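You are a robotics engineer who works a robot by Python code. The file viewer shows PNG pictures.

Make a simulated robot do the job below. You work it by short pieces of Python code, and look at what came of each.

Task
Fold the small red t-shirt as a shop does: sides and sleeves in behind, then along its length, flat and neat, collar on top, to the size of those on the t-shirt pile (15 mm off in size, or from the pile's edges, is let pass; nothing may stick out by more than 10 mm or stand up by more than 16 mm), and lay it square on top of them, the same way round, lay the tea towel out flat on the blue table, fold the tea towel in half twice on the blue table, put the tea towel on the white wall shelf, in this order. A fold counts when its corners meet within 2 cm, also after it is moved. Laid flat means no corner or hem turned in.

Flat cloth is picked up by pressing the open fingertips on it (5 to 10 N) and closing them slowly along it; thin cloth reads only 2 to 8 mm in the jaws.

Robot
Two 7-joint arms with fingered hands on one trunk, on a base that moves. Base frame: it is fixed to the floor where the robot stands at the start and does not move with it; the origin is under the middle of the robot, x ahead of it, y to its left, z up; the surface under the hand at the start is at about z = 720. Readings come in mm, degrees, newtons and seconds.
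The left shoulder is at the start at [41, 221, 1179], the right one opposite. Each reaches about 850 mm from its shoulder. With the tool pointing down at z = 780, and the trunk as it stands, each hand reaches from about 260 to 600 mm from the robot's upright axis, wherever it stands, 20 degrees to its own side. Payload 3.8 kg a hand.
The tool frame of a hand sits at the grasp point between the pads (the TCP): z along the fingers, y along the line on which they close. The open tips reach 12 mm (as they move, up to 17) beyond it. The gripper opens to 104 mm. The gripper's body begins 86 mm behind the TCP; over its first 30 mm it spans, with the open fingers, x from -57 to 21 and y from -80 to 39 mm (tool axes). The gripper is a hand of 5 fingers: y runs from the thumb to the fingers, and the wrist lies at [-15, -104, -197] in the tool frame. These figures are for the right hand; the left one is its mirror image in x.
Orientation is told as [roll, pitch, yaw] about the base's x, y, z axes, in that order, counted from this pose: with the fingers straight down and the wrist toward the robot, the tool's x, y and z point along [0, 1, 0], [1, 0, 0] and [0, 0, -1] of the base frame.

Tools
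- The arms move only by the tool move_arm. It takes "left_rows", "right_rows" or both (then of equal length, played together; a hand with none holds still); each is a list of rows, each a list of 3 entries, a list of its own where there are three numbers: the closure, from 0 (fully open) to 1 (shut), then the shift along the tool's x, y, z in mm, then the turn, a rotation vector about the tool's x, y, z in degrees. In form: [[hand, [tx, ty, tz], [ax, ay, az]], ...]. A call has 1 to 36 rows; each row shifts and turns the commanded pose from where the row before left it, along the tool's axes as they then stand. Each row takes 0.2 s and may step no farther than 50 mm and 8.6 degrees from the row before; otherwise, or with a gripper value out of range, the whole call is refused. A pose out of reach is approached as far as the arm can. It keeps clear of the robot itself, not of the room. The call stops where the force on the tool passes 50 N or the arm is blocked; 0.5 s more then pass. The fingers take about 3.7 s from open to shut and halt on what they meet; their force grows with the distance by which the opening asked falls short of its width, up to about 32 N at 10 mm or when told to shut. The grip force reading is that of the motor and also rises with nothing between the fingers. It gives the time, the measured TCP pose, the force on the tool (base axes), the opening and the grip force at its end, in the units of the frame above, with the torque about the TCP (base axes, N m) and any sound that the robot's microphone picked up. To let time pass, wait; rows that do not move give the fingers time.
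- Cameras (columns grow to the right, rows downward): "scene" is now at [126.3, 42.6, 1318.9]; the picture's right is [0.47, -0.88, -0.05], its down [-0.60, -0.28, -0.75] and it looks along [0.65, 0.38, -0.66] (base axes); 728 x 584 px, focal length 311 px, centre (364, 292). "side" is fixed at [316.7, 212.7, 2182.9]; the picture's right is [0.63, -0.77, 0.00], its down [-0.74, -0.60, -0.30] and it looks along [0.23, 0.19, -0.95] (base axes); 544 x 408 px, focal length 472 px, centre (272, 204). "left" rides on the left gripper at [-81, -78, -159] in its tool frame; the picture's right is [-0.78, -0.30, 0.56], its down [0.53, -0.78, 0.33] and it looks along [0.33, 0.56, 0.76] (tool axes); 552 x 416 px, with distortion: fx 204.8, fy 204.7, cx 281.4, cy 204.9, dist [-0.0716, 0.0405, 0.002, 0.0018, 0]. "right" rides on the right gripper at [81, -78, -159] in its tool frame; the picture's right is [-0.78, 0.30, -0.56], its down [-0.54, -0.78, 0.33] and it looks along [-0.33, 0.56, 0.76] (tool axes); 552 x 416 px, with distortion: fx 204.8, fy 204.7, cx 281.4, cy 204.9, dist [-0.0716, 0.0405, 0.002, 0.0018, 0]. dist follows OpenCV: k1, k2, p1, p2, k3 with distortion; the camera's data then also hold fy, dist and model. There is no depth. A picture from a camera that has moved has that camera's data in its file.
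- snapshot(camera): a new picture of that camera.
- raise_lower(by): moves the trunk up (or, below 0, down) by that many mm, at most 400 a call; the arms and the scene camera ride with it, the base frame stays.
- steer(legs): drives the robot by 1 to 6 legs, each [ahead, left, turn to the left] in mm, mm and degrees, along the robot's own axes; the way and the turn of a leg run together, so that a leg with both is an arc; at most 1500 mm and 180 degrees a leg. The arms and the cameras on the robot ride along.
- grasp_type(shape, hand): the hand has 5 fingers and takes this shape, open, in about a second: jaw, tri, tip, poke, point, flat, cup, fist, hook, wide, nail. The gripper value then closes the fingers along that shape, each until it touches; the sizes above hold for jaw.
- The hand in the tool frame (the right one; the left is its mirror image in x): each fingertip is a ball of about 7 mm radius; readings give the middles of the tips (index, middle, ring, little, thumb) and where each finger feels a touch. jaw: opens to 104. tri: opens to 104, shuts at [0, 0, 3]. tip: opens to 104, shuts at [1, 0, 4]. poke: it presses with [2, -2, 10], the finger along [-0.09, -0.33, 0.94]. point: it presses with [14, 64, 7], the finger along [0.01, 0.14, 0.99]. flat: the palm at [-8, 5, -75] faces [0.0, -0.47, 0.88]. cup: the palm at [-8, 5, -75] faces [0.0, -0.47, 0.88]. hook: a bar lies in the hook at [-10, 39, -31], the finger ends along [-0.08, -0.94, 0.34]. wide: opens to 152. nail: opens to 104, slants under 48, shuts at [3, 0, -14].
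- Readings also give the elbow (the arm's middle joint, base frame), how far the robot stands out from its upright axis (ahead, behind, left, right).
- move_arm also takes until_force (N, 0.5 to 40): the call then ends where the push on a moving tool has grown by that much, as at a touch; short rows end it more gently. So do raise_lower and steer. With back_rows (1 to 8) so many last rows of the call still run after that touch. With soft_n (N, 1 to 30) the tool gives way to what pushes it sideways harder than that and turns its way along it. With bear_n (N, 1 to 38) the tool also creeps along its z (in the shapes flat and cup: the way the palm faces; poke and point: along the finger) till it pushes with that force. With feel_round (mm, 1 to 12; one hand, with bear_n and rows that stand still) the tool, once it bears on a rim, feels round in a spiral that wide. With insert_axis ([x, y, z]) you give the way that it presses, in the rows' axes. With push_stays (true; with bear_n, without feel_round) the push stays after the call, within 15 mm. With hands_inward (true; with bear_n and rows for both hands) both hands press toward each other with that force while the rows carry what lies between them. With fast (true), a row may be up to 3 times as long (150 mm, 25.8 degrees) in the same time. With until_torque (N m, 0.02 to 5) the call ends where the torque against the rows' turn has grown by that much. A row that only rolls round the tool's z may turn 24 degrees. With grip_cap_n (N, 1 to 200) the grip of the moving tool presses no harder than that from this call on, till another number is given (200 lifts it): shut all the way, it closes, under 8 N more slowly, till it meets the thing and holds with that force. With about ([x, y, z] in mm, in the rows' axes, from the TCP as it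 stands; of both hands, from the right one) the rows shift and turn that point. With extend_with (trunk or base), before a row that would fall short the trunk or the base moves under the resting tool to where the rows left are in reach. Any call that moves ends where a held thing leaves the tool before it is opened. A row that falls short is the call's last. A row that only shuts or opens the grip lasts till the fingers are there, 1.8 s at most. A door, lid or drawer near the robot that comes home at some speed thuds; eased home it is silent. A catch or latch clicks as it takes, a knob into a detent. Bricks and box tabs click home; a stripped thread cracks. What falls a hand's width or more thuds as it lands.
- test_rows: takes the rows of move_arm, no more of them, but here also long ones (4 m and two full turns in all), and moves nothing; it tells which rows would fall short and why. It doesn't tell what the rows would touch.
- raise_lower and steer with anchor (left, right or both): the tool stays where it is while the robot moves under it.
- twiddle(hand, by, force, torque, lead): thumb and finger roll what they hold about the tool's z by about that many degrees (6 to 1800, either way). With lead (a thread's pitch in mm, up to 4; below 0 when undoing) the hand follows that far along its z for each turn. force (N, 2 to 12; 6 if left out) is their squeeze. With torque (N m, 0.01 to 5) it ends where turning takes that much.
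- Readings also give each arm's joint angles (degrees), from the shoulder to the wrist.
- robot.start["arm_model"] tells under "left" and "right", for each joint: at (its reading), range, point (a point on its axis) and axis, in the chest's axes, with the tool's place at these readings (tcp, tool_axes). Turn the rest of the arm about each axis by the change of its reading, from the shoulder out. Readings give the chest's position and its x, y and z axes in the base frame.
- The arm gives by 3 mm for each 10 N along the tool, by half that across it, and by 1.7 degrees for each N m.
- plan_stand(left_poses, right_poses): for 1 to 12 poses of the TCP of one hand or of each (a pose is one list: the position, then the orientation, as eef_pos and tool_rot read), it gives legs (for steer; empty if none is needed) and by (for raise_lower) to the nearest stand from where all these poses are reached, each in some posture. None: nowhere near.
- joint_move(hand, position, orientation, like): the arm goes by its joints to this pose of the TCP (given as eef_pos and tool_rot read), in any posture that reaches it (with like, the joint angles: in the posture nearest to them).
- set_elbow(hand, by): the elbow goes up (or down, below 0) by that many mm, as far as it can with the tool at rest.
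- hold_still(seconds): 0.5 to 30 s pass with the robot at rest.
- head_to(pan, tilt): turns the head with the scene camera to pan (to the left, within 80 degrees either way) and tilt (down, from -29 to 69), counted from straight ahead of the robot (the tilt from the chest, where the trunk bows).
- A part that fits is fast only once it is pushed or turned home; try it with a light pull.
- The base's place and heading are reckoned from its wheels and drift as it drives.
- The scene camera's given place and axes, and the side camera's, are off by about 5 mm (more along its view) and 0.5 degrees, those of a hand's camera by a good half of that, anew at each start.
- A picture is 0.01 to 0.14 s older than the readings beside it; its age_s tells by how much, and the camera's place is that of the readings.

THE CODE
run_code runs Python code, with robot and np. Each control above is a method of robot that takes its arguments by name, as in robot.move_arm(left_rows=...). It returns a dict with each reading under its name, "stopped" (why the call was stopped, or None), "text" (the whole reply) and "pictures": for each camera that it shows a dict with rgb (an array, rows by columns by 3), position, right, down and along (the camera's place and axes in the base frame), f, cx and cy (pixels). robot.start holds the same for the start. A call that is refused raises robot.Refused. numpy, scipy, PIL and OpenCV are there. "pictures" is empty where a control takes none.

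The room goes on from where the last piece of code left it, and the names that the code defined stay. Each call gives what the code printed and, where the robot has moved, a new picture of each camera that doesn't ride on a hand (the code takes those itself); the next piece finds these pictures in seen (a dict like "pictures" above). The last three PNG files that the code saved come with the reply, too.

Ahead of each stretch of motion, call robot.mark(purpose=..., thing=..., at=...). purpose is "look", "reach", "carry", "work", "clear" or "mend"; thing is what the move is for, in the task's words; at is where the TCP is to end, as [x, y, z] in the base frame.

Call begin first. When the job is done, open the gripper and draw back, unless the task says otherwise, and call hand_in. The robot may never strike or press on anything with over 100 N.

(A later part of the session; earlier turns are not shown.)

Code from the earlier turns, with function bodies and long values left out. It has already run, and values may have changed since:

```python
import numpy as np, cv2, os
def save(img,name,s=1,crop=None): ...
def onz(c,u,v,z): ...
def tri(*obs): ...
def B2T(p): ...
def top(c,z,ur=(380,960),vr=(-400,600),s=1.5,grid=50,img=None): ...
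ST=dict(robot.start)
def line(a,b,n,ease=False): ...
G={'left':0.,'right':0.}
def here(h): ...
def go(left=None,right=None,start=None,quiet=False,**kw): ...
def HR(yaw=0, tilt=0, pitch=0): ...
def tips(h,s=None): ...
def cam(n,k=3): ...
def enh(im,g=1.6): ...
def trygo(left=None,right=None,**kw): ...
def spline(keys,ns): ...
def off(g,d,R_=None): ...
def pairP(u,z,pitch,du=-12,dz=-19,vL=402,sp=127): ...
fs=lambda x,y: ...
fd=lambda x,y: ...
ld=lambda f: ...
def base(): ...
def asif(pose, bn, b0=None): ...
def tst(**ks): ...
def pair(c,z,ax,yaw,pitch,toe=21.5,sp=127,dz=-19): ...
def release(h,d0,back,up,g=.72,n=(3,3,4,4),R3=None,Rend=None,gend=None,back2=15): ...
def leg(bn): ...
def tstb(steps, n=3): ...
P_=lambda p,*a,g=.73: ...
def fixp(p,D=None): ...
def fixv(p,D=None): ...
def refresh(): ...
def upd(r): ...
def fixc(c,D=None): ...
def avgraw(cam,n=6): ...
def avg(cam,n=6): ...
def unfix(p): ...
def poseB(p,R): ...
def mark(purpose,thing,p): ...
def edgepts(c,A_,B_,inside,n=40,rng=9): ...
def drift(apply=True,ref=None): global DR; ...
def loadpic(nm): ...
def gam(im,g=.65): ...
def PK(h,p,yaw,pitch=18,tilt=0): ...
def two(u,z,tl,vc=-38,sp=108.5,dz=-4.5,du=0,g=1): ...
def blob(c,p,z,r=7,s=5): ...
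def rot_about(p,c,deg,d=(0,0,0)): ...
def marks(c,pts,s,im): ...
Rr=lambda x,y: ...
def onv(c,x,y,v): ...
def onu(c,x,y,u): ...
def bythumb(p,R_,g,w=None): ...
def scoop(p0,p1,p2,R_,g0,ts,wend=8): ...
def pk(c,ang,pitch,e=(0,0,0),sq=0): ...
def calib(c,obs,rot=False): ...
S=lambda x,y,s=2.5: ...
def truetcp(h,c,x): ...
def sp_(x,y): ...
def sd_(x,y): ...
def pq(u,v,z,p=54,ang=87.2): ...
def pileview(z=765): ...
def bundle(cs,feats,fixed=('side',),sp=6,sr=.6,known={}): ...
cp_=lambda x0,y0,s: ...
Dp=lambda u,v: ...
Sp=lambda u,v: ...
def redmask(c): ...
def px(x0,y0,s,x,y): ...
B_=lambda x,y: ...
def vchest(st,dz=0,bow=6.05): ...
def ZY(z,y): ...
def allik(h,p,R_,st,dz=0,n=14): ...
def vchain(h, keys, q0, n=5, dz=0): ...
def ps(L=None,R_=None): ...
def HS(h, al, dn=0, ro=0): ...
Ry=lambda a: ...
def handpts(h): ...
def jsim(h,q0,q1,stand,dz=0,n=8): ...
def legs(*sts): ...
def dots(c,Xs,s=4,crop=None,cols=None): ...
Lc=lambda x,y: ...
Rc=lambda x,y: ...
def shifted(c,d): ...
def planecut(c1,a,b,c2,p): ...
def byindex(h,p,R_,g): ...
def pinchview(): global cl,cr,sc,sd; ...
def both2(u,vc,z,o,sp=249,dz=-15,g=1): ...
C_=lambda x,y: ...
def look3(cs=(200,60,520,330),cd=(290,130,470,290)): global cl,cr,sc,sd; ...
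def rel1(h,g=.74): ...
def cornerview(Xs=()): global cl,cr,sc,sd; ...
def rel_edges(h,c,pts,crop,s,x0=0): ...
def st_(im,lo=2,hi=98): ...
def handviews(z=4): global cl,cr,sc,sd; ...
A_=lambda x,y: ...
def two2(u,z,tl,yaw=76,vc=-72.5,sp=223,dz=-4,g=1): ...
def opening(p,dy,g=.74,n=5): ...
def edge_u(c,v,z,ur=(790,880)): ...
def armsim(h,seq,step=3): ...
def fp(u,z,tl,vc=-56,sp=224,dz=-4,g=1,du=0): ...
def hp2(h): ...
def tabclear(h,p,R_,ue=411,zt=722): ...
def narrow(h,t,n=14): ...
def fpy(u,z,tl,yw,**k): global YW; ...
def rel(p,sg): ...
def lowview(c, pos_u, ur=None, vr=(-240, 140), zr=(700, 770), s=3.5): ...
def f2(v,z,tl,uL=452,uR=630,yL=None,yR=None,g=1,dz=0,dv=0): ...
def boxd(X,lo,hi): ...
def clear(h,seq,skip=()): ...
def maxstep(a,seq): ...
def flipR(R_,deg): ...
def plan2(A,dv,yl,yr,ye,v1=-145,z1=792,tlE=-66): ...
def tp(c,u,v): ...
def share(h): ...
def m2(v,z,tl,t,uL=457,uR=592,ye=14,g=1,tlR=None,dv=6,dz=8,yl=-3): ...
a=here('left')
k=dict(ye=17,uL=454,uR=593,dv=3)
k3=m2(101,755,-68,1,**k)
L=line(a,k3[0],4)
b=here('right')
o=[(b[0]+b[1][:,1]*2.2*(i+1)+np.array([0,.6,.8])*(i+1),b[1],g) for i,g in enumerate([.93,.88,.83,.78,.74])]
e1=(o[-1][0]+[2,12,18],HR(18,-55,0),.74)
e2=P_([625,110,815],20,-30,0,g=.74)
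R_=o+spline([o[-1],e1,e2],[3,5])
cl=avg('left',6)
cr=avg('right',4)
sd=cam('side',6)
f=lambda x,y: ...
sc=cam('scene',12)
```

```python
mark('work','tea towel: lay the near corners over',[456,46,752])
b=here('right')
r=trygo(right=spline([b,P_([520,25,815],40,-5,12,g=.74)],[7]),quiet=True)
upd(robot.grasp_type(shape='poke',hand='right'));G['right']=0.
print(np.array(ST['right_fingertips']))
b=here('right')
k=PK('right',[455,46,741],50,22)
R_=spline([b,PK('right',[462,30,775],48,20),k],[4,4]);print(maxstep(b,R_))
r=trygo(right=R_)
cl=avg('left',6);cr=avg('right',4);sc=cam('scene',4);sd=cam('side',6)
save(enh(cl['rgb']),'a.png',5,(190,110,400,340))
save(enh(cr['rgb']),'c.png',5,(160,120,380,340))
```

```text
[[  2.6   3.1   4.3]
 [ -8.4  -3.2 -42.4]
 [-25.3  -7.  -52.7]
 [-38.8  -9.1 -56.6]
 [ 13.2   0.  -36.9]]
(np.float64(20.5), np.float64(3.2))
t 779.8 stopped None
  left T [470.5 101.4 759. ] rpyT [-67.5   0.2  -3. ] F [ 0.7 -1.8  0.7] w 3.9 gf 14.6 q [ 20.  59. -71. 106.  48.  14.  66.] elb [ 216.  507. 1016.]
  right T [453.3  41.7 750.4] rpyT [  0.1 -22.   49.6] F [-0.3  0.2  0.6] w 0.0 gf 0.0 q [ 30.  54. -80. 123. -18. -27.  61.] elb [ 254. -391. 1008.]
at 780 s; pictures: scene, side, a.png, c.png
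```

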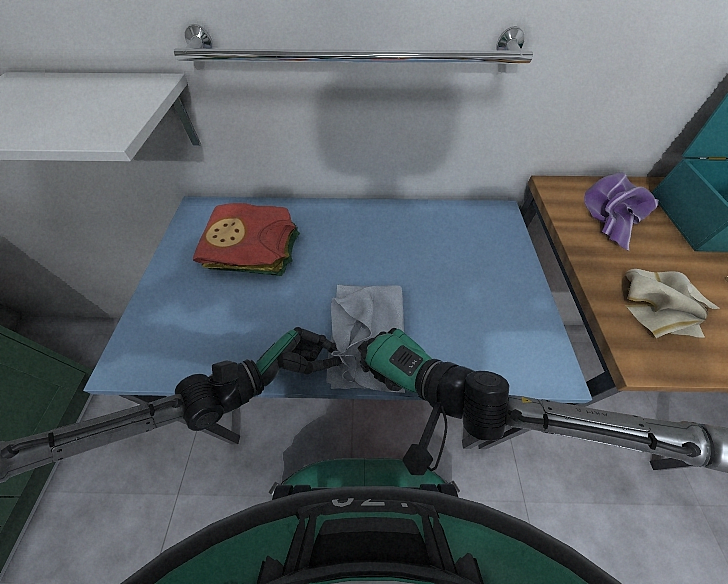

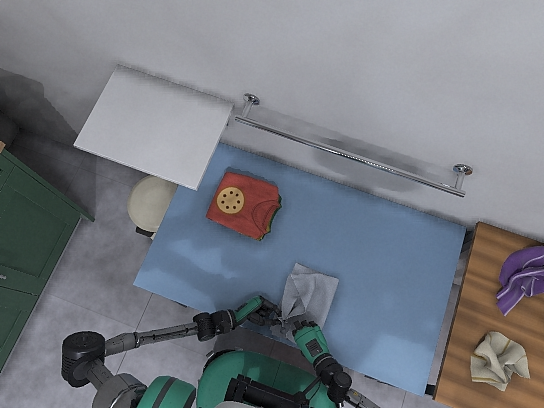

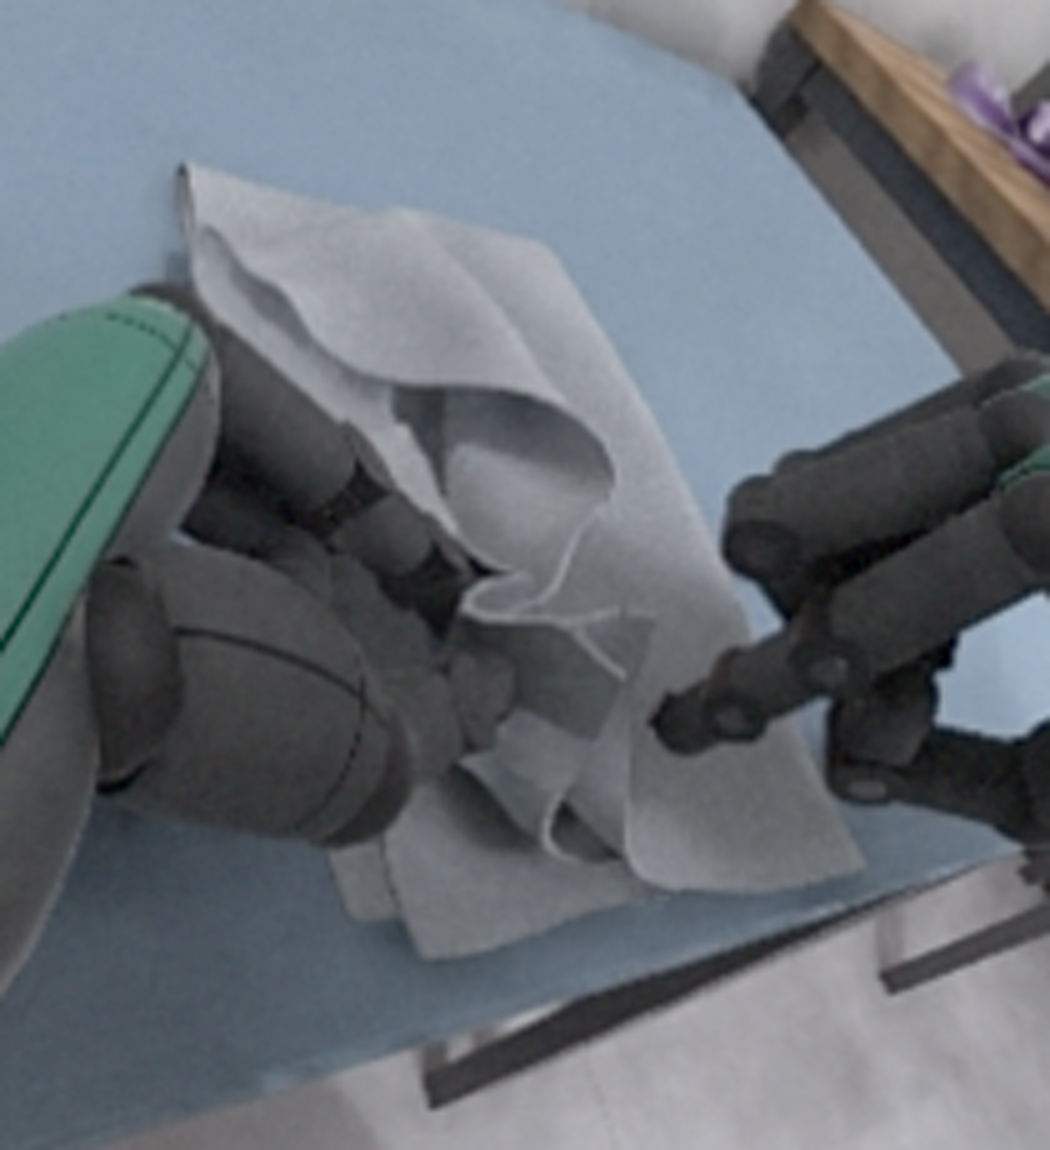

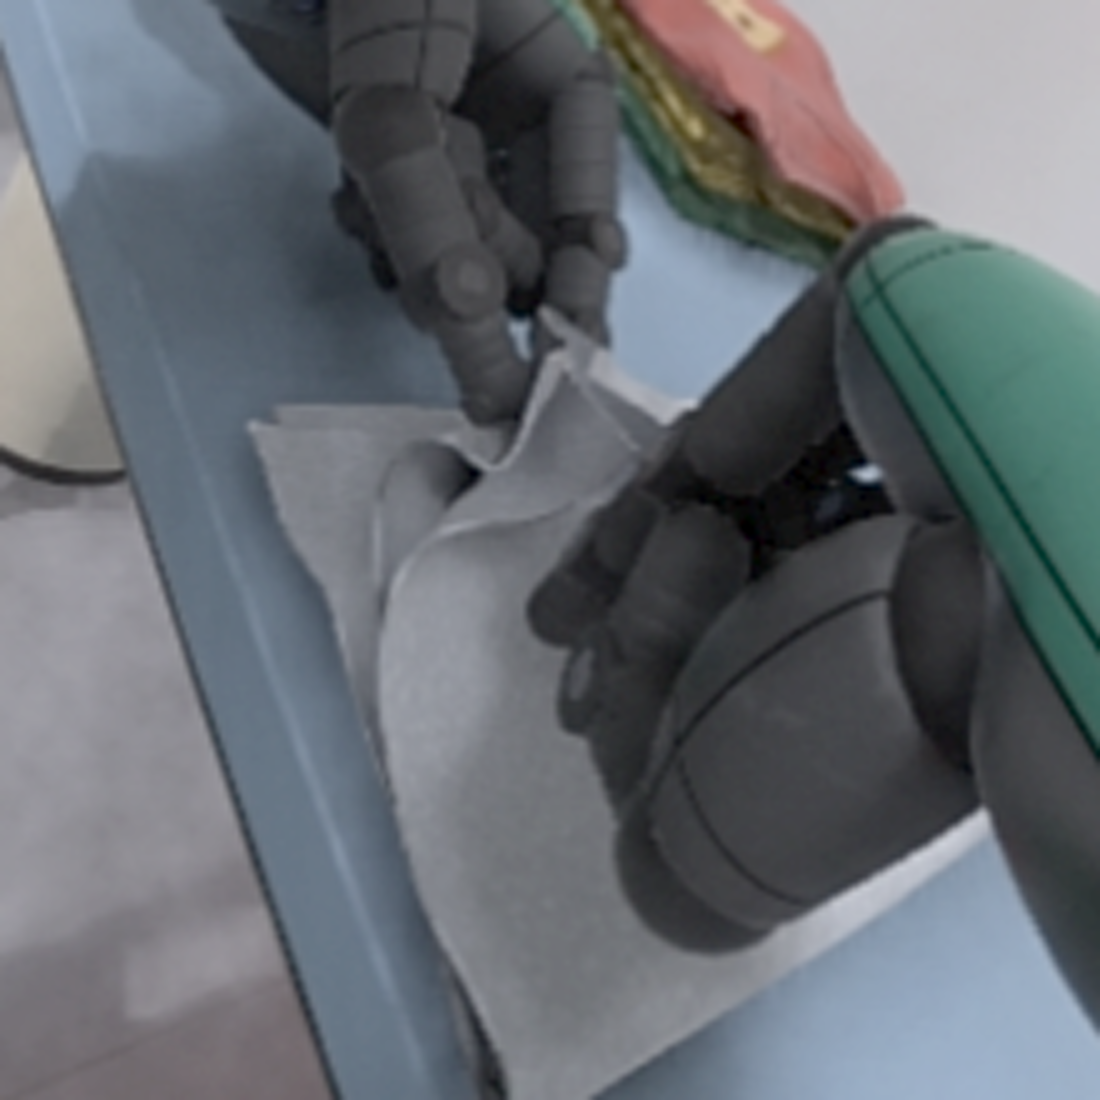

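```python
a=here('left');b=here('right')
o=[(a[0]-a[1][:,1]*2.0*(i+1)+np.array([0,1.2,.5])*(i+1),a[1],g) for i,g in enumerate([.93,.88,.83,.78,.74])]
e1=(o[-1][0]+[-3,32,12],HR(-6,-60,0),.74);e2=P_([475,165,800],-15,-40,5,g=.74)
L=o+spline([o[-1],e1,e2],[3,4])
R_=line(b,off(b,[-2,12,0]),6);R_+=[R_[-1]]*(len(L)-len(R_))
print(maxstep(a,L),clear('left',L))
r=trygo(L,R_)
cl=avg('left',6);cr=avg('right',4);sc=cam('scene',8);sd=cam('side',6)
save(enh(cl['rgb']),'a.png',5,(230,110,460,340))
save(enh(cr['rgb']),'c.png',5,(160,120,380,340))
save(enh(sc['rgb']),'b.png',8,(300,275,420,405))
```

```text
(np.float64(13.5), np.float64(5.5)) {'table': (0, 0, 5)}
t 782.7 stopped None
  left T [474.9 164.6 800.4] rpyT [-39.9  -5.3 -14.9] F [ 0.5 -0.9  0.3] w 26.9 gf 0.1 q [ 31.  76. -71. 124.  39.  -7.  62.] elb [ 214.  547. 1096.]
  right T [452.4  53.4 750.2] rpyT [  0.1 -22.1  49.6] F [-0.4  0.4  1. ] w 0.0 gf 0.0 q [ 30.  52. -81. 122. -18. -28.  60.] elb [ 258. -383. 1000.]
at 783 s; pictures: scene, side, a.png, c.png, b.png
```

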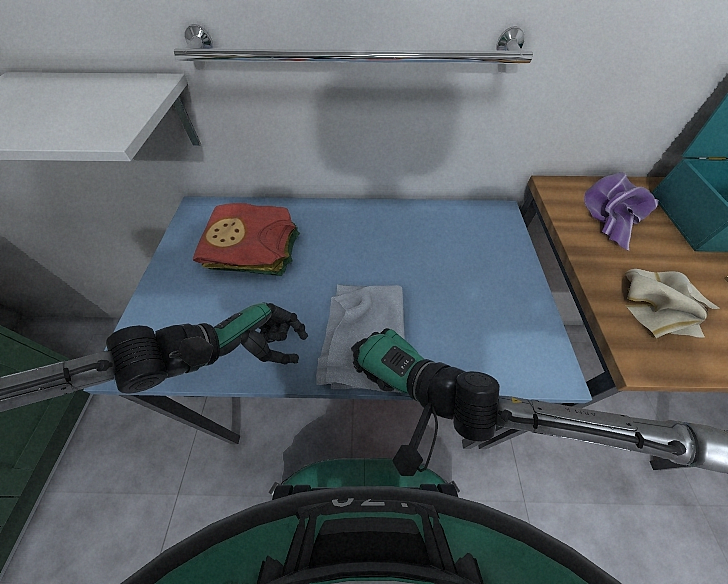

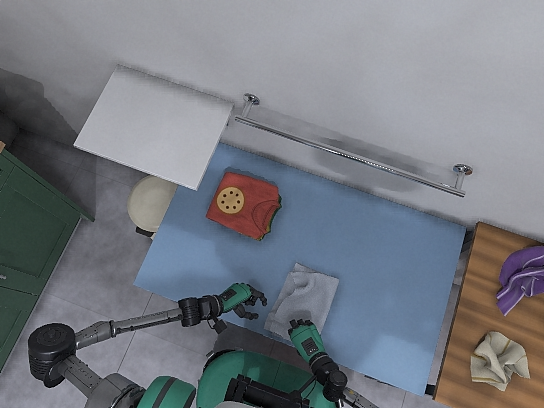

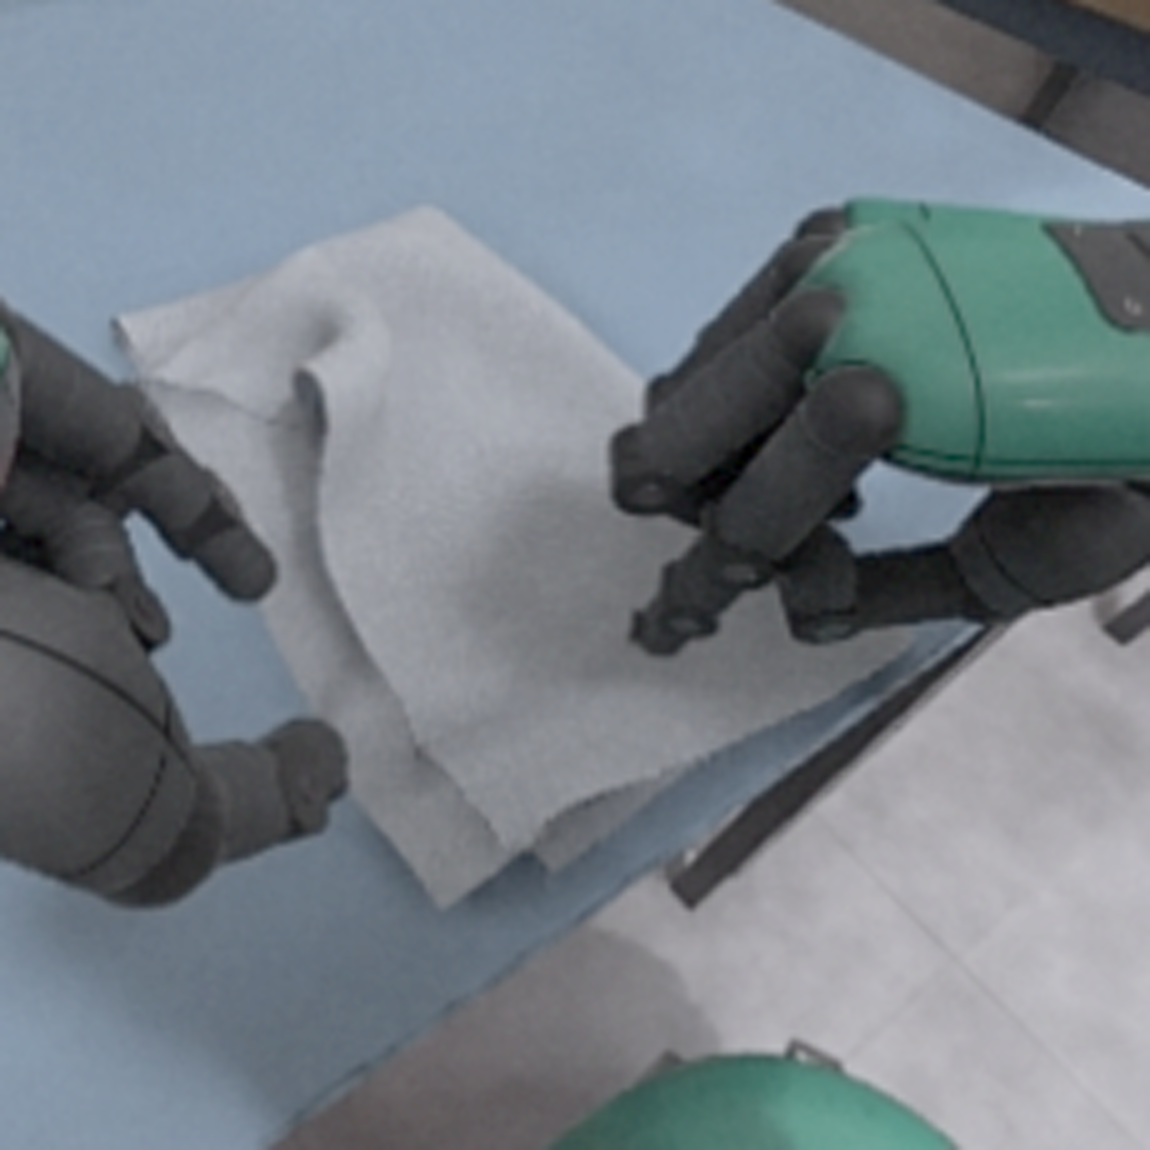

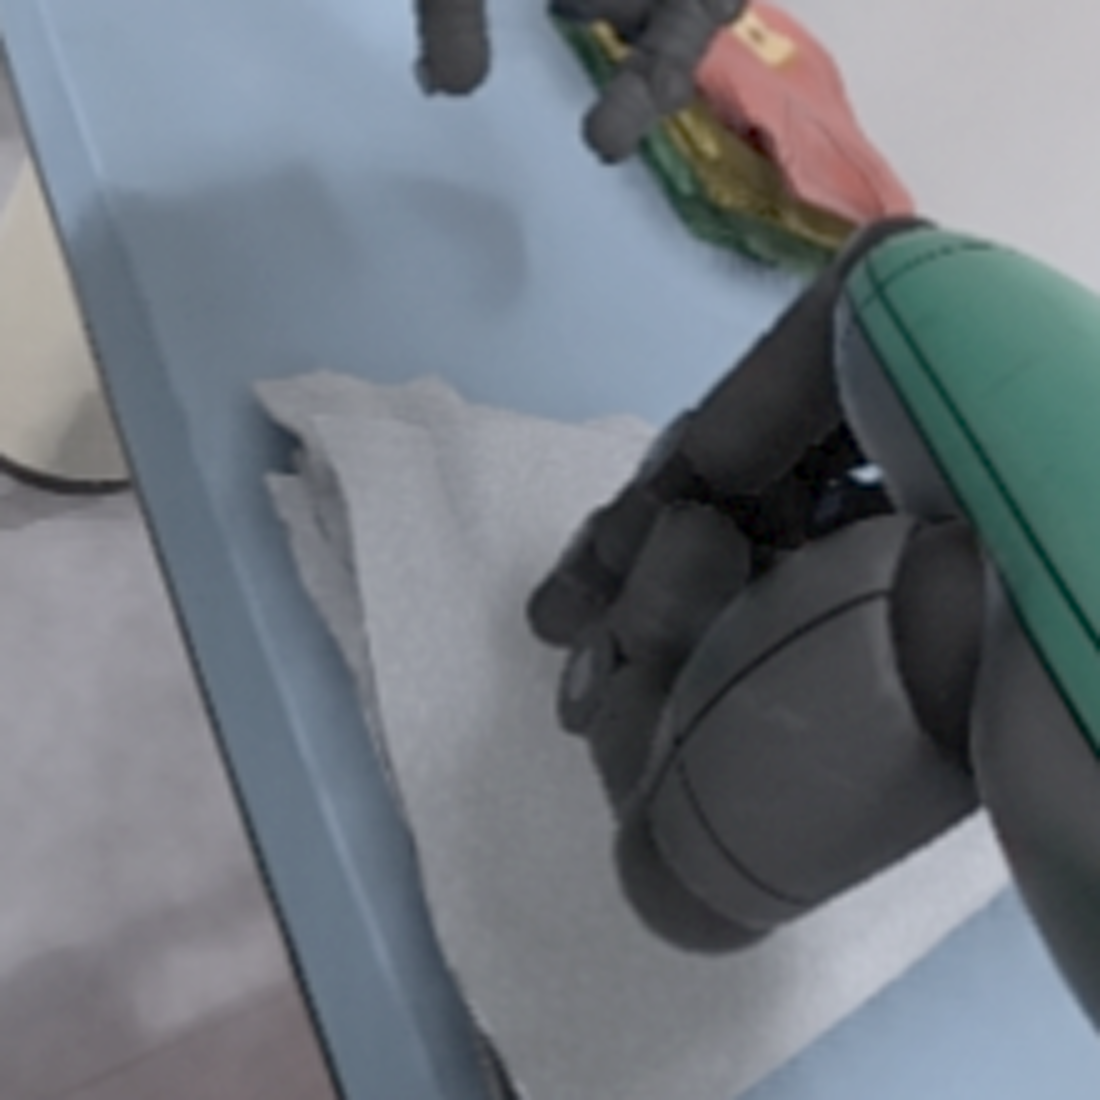

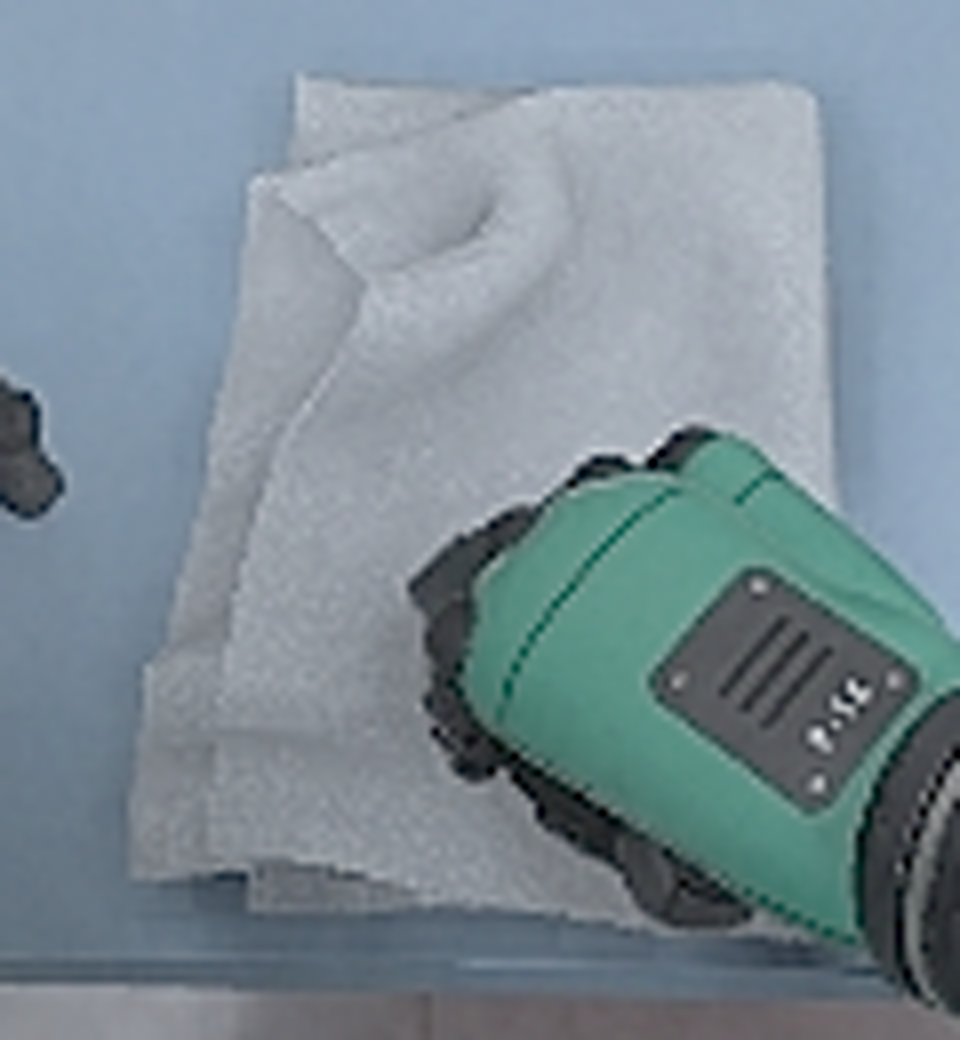

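```python
fl=lambda x,y:(cl,*px(230,110,5,x,y));fr=lambda x,y:(cr,*px(160,120,5,x,y));fs=lambda x,y:(sc,*px(300,275,8,x,y))
for n,l_,r_,s_ in [('L2',(552,872),(267,475),(250,910)),('L3',(443,908),(252,385),(131,880)),('L4',(512,850),(312,416),(210,857))]:
    X,e=tri(fl(*l_),fr(*r_));X2,e2=tri(fl(*l_),fs(*s_));X3,e3=tri(fr(*r_),fs(*s_));print(n,B2T(X).round(1),e,B2T(X2).round(1),e2,B2T(X3).round(1),e3,B2T(onz(*fs(*s_),728)).round(1))
for n,l_,s_ in [('base far',(112,320),(298,73)),('top far',(140,378),(268,175)),('wave',(305,370),(365,285))]:
    X,e=tri(fl(*l_),fs(*s_));print(n,B2T(X).round(1),e)
save(enh(top(sc,728,(400,680),(-60,160),4,20),1.2),'a.png')
cr=avg('right',12);save(gam(enh(cr['rgb'])),'b.png',14,(195,180,265,270))
cl=avg('left',12);save(gam(enh(cl['rgb'])),'c.png',12,(295,225,390,305))
```

```text
L2 [426.  107.9 716.7] [4.3, 4.3] [427.2 108.2 721.2] [2.0, 2.0] [426.2 110.8 712.5] [1.9, 1.9] [423.1 108.  728. ]
L3 [434.2 135.1 712.7] [4.4, 4.4] [434.6 136.3 720.3] [2.3, 2.3] [434.9 139.6 707.5] [1.6, 1.6] [429.8 135.6 728. ]
L4 [434.6 116.6 725.8] [3.7, 3.7] [435.6 117.3 731.1] [1.3, 1.3] [435.9 119.9 721.3] [1.8, 1.8] [435.2 118.  728. ]
base far [656.  109.5 731.1] [1.2, 1.2]
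top far [621.7 115.9 732.8] [1.9, 1.9]
wave [570.5  86.4 762.4] [2.5, 2.5]
at 783 s; pictures: a.png, b.png, c.png
```

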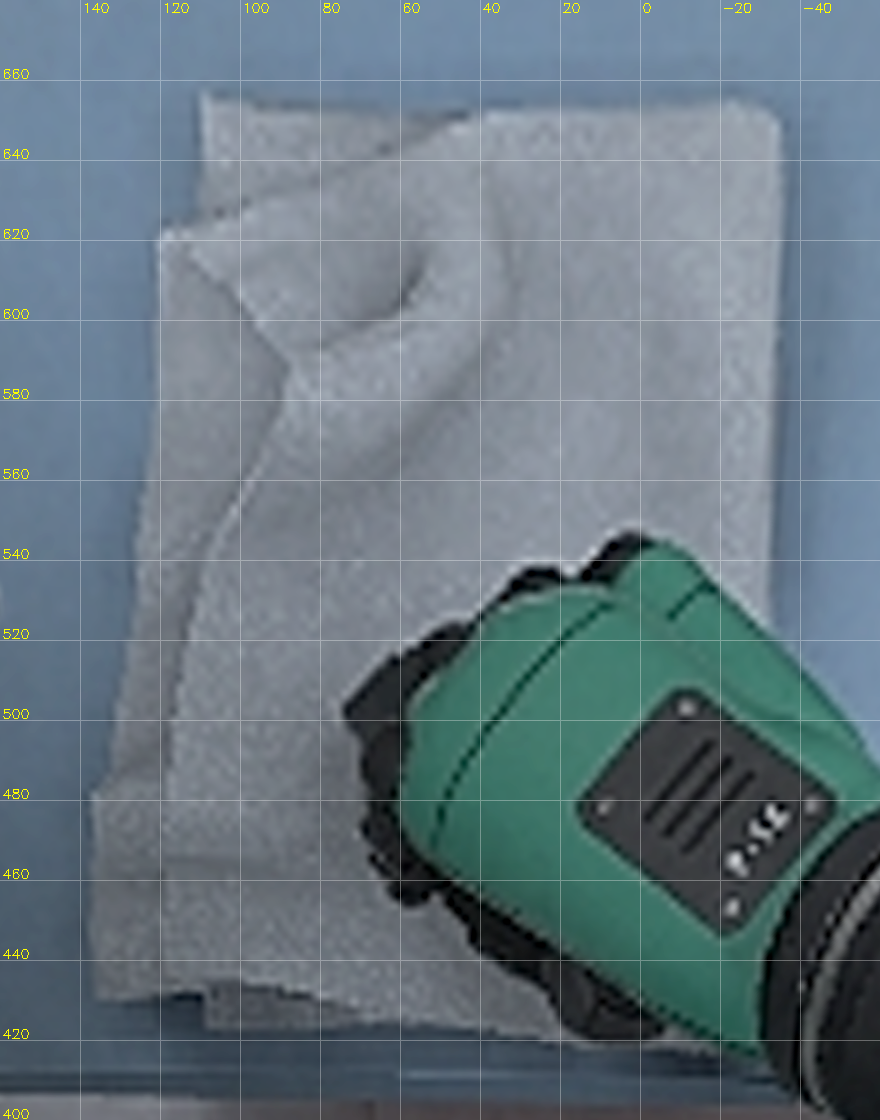

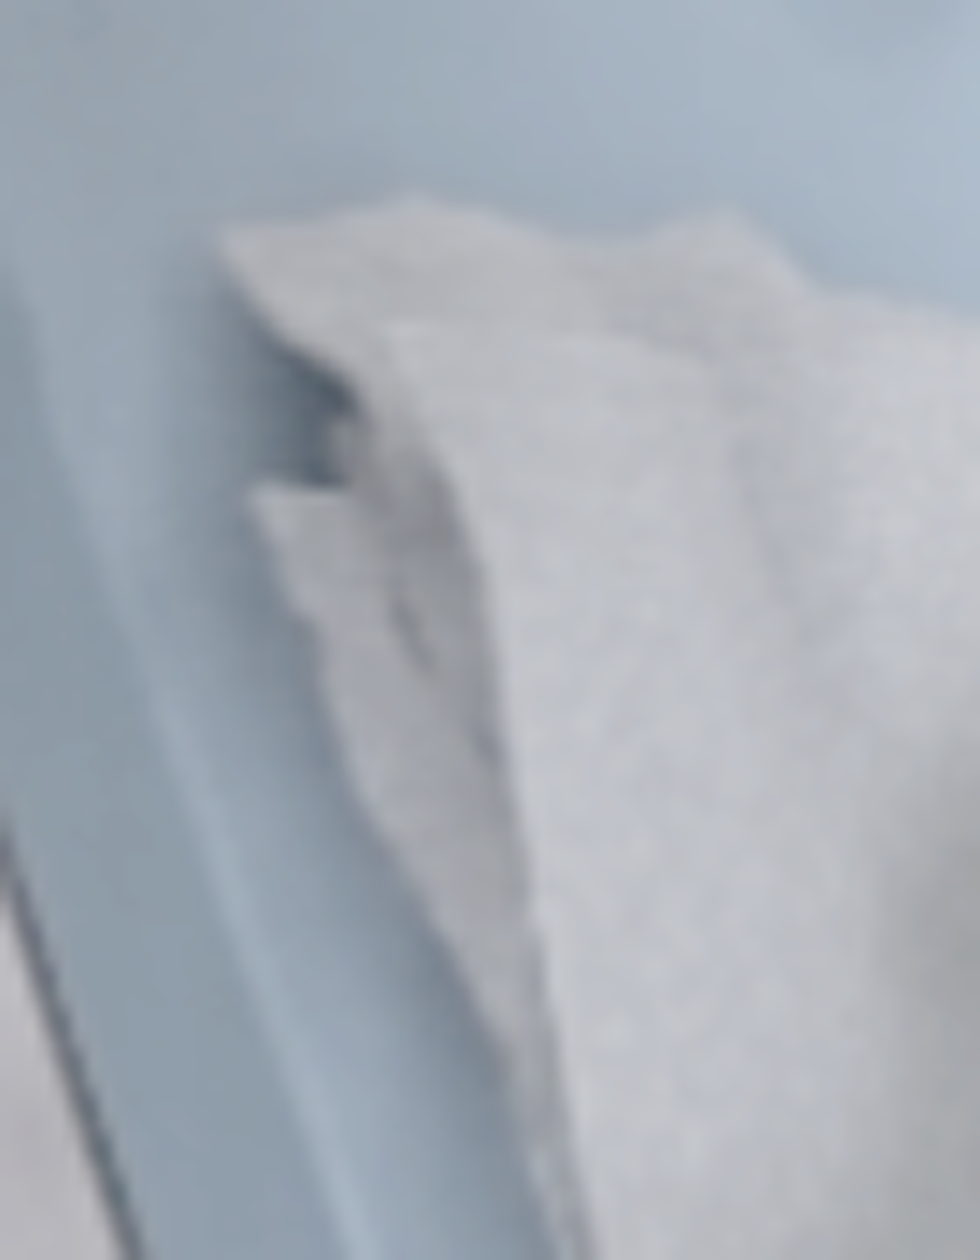

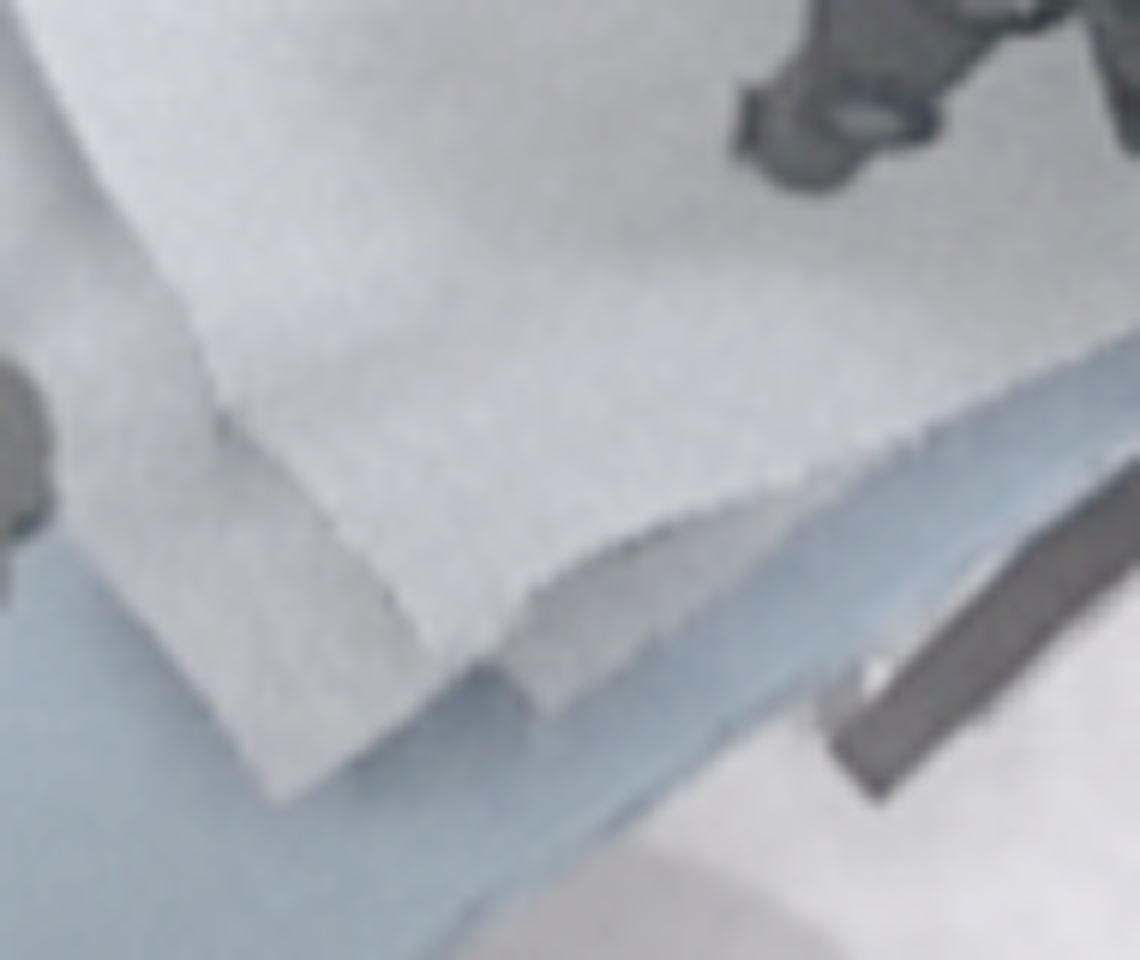

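```python
for yl,pl,yr,pr in [(-45,48,70,35),(-55,45,70,35),(-35,50,60,35),(-60,40,80,30),(-45,48,50,25)]:
    kL=PK('left',[438,132,724],yl,pl);k1=PK('right',[453,113,724],yr,pr);k2=PK('right',[452,127,722],yr,pr);k3=PK('right',[450,-10,724],yr-10,pr-10)
    kL2=PK('left',[436,110,728],yl,pl)
    print(yl,pl,yr,pr,tst(left=[off(kL,[0,20,30]),kL,kL,off(kL,[0,0,15]),kL2,kL2],right=[off(k1,[0,-20,20]),k1,k2,off(k2,[0,-19,3]),off(k2,[0,-19,3]),k3])[:400],tabclear('left',*kL[:2],ue=415))
```

```text
-45 48 70 35 every row is in reach (-4, 1)
-55 45 70 35 every row is in reach (-3, 1)
-35 50 60 35 every row is in reach (-4, 1)
-60 40 80 30 every row is in reach (-3, 1)
-45 48 50 25 every row is in reach (-4, 1)
at 783 s; pictures: scene, side
```

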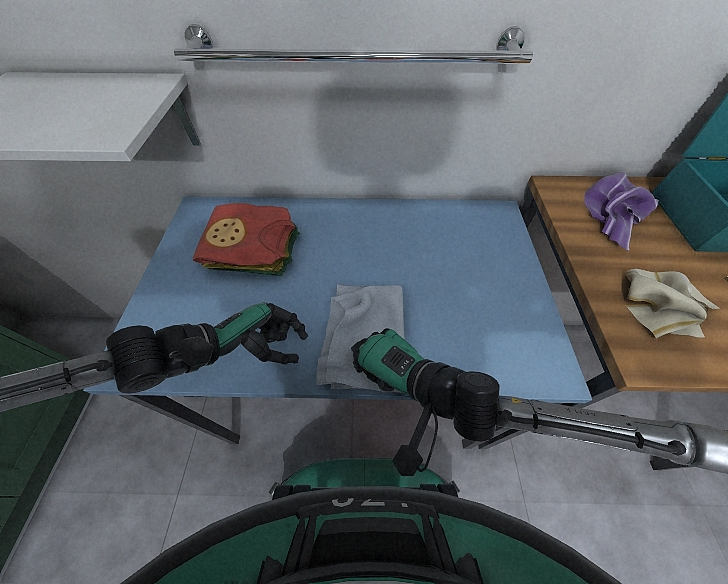

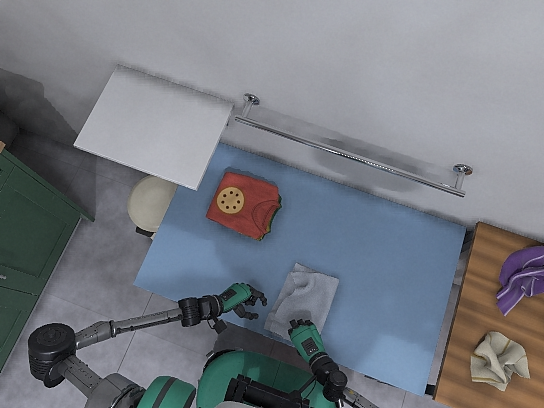

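```python
mark('work','tea towel: square the four corners',[438,132,732])
upd(robot.grasp_type(shape='poke',hand='left'));G['left']=0.
print(np.array(ST['left_fingertips']))
a=here('left');b=here('right')
kL=PK('left',[438,132,735],-45,45);k1=PK('right',[453,108,735],70,35)
L=spline([a,kL],[10]);R_=spline([b,off(b,[0,5,3]),k1],[3,7]);print(maxstep(a,L),maxstep(b,R_))
r=trygo(L,R_)
def corners(n=8):
    global cl,cr,sc
    cl=avg('left',n);cr=avg('right',n);sc=cam('scene',n)
    save(gam(enh(cl['rgb'])),'a.png',9,(220,170,340,290));save(gam(enh(cr['rgb'])),'c.png',9,(210,170,330,290))
    save(enh(top(sc,728,(400,520),(40,170),8,10),1.2),'b.png')
corners();print(tips('left')[0].round(1),tips('right')[0].round(1))
```

```text
[[ -2.4   6.5   4.9]
 [  8.5  -3.4 -42. ]
 [ 25.5  -6.7 -51.8]
 [ 39.5  -9.1 -56.2]
 [-10.    1.3 -40.5]]
(np.float64(10.1), np.float64(5.4)) (np.float64(9.1), np.float64(3.4))
t 786.8 stopped None
  left T [433.2 139.6 740.8] rpyT [ -0.1 -45.  -45.2] F [ 1.  -1.4  0.3] w 0.0 gf 0.0 q [-29.  39. -21. 112. -17.  22.  31.] elb [ 53. 447. 977.]
  right T [453.5 104.7 744. ] rpyT [  0.  -34.9  70.2] F [-0.2  0.5  0.4] w 0.0 gf 0.1 q [ 30.  45. -78. 107. -23.   3.  57.] elb [ 269. -359.  980.]
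[432.6 137.2 738.3] [452.3 107.4 742.2]
at 787 s; pictures: scene, side, a.png, c.png, b.png
```

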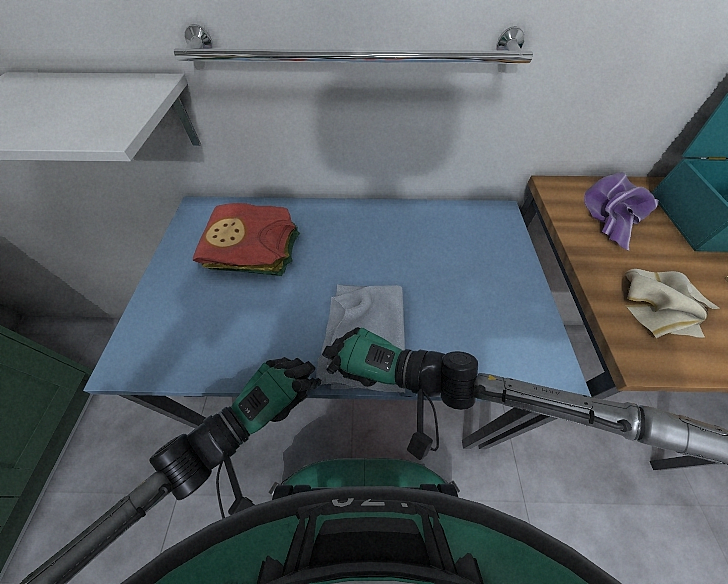

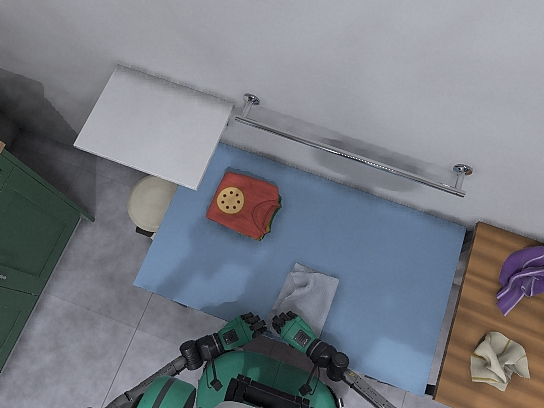

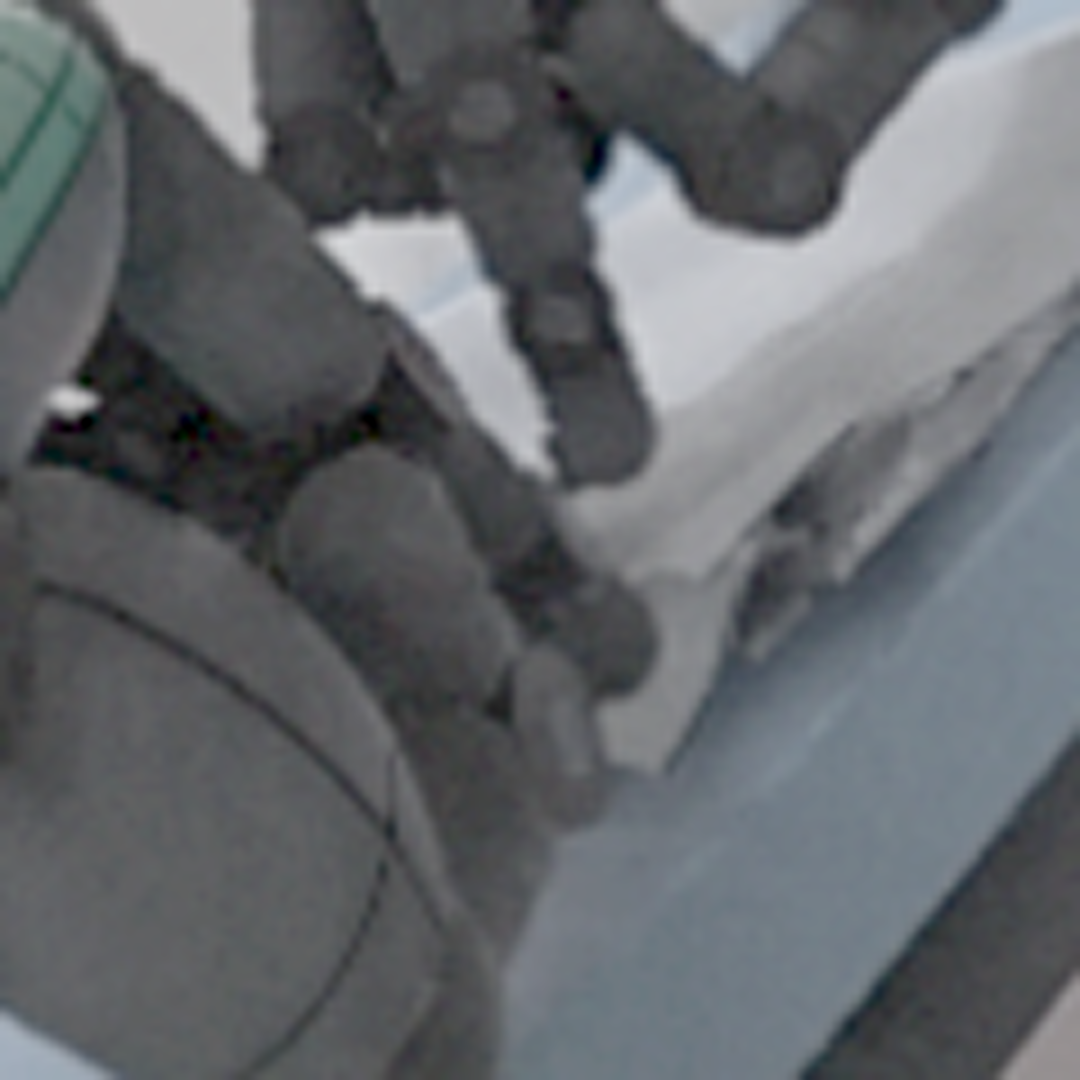

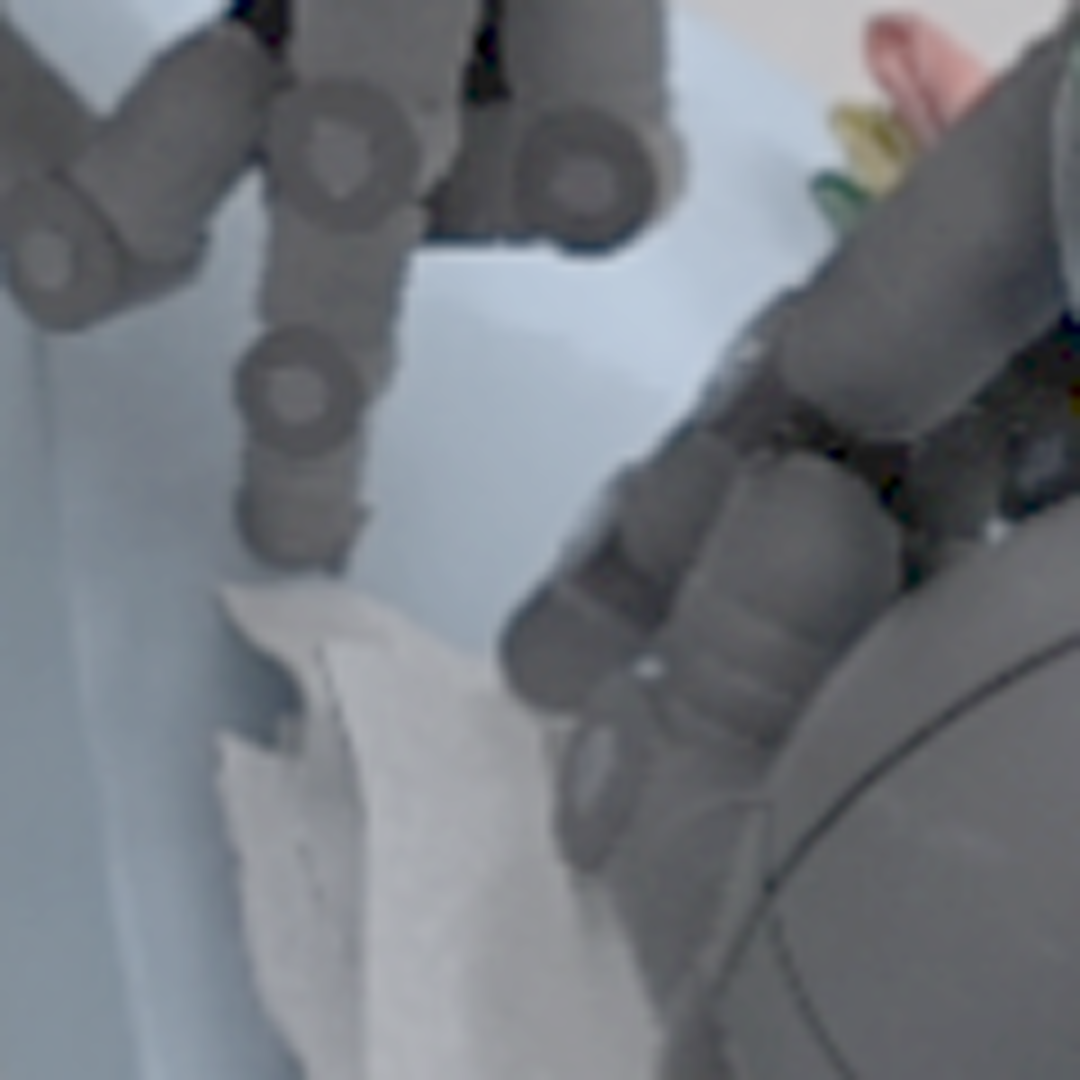

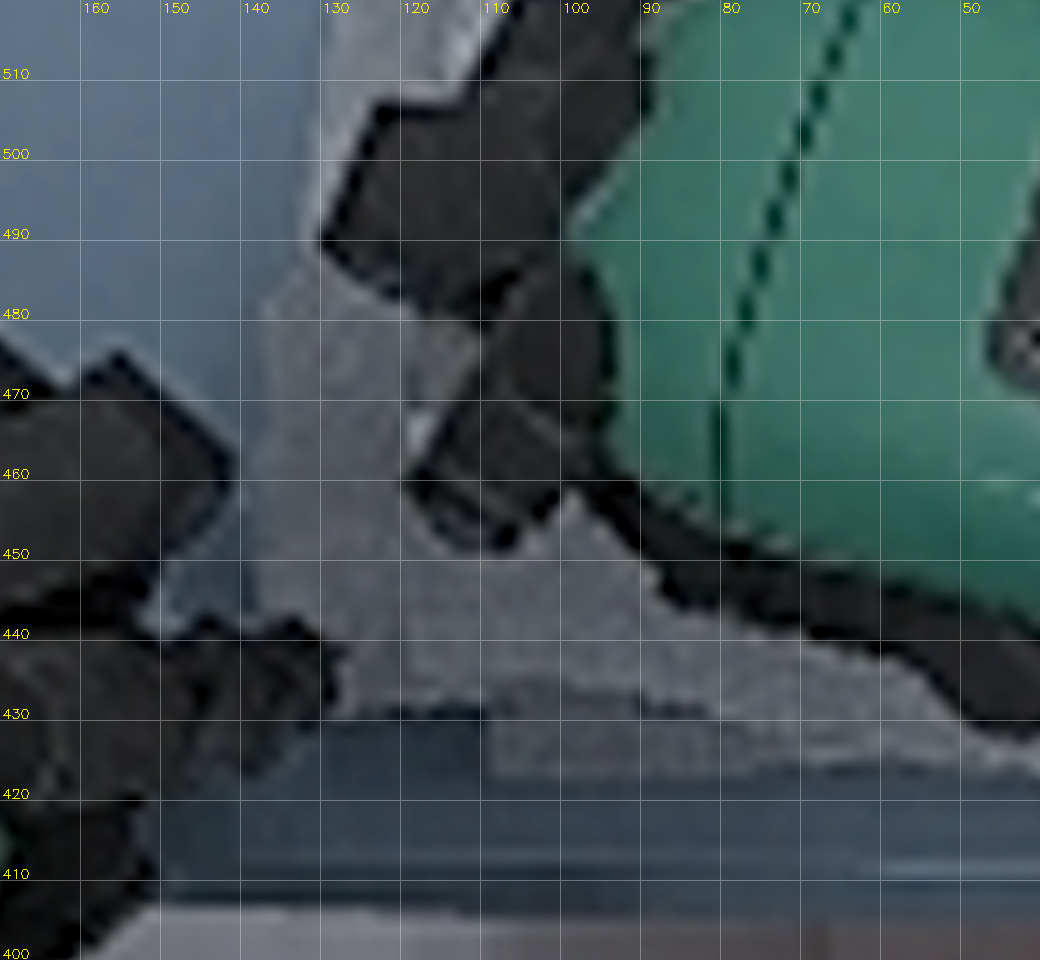

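```python
fl=lambda x,y:(cl,*px(220,170,9,x,y));fr=lambda x,y:(cr,*px(210,170,9,x,y))
for n,l_,r_ in [('Ltip',(603,640),(298,512)),('Rtip',(598,430),(562,650)),('L3',(662,772),(220,588)),('L4',(705,582),(325,645)),('L2',(845,582),(220,735)),('L1',(755,658),(280,715))]:
    X,e=tri(fl(*l_),fr(*r_));print(n,B2T(X).round(1),e)
```

```text
Ltip [432.8 133.  734.6] [6.4, 6.4]
Rtip [453.1 109.2 746.3] [6.9, 6.9]
L3 [433.9 136.4 719. ] [6.7, 6.7]
L4 [435.9 118.  730. ] [6.4, 6.4]
L2 [426.  108.9 722.2] [6.2, 6.2]
L1 [437.6 118.  719. ] [6.3, 6.3]
at 787 s; pictures: none, as the robot has not moved
```

```python
a=here('left');b=here('right')
F0={h:np.array(ST[h+'_force']) for h in ('left','right')}
go(spline([a,off(a,[5,-1,-1]),off(a,[5.5,-1,-7])],[2,2]),spline([b,off(b,[0,2,-2]),off(b,[0,2.5,-8])],[2,2]),quiet=True)
a=here('left');go([a]*4,bear_n=5,push_stays=True,quiet=True)
b=here('right');go(right=[b]*5,bear_n=2.5)
print(tips('left')[0].round(1),tips('right')[0].round(1))
corners(5)
```

```text
t 790.3 stopped None
  left T [441.8 136.3 729.7] rpyT [ -0.2 -45.  -45.1] F [ 1.  -2.3  6. ] w 0.0 gf 0.0 q [-26.  38. -23. 108. -17.  22.  32.] elb [ 61. 441. 968.]
  right T [454.4 107.6 732.8] rpyT [  0.1 -34.9  70.1] F [-0.5  0.6  0.5] w 0.0 gf 0.1 q [ 29.  44. -77. 104. -24.   4.  56.] elb [ 266. -351.  973.]
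[442.3 133.5 727.5] [453.1 110.4 731. ]
at 790 s; pictures: scene, side, a.png, c.png, b.png
```

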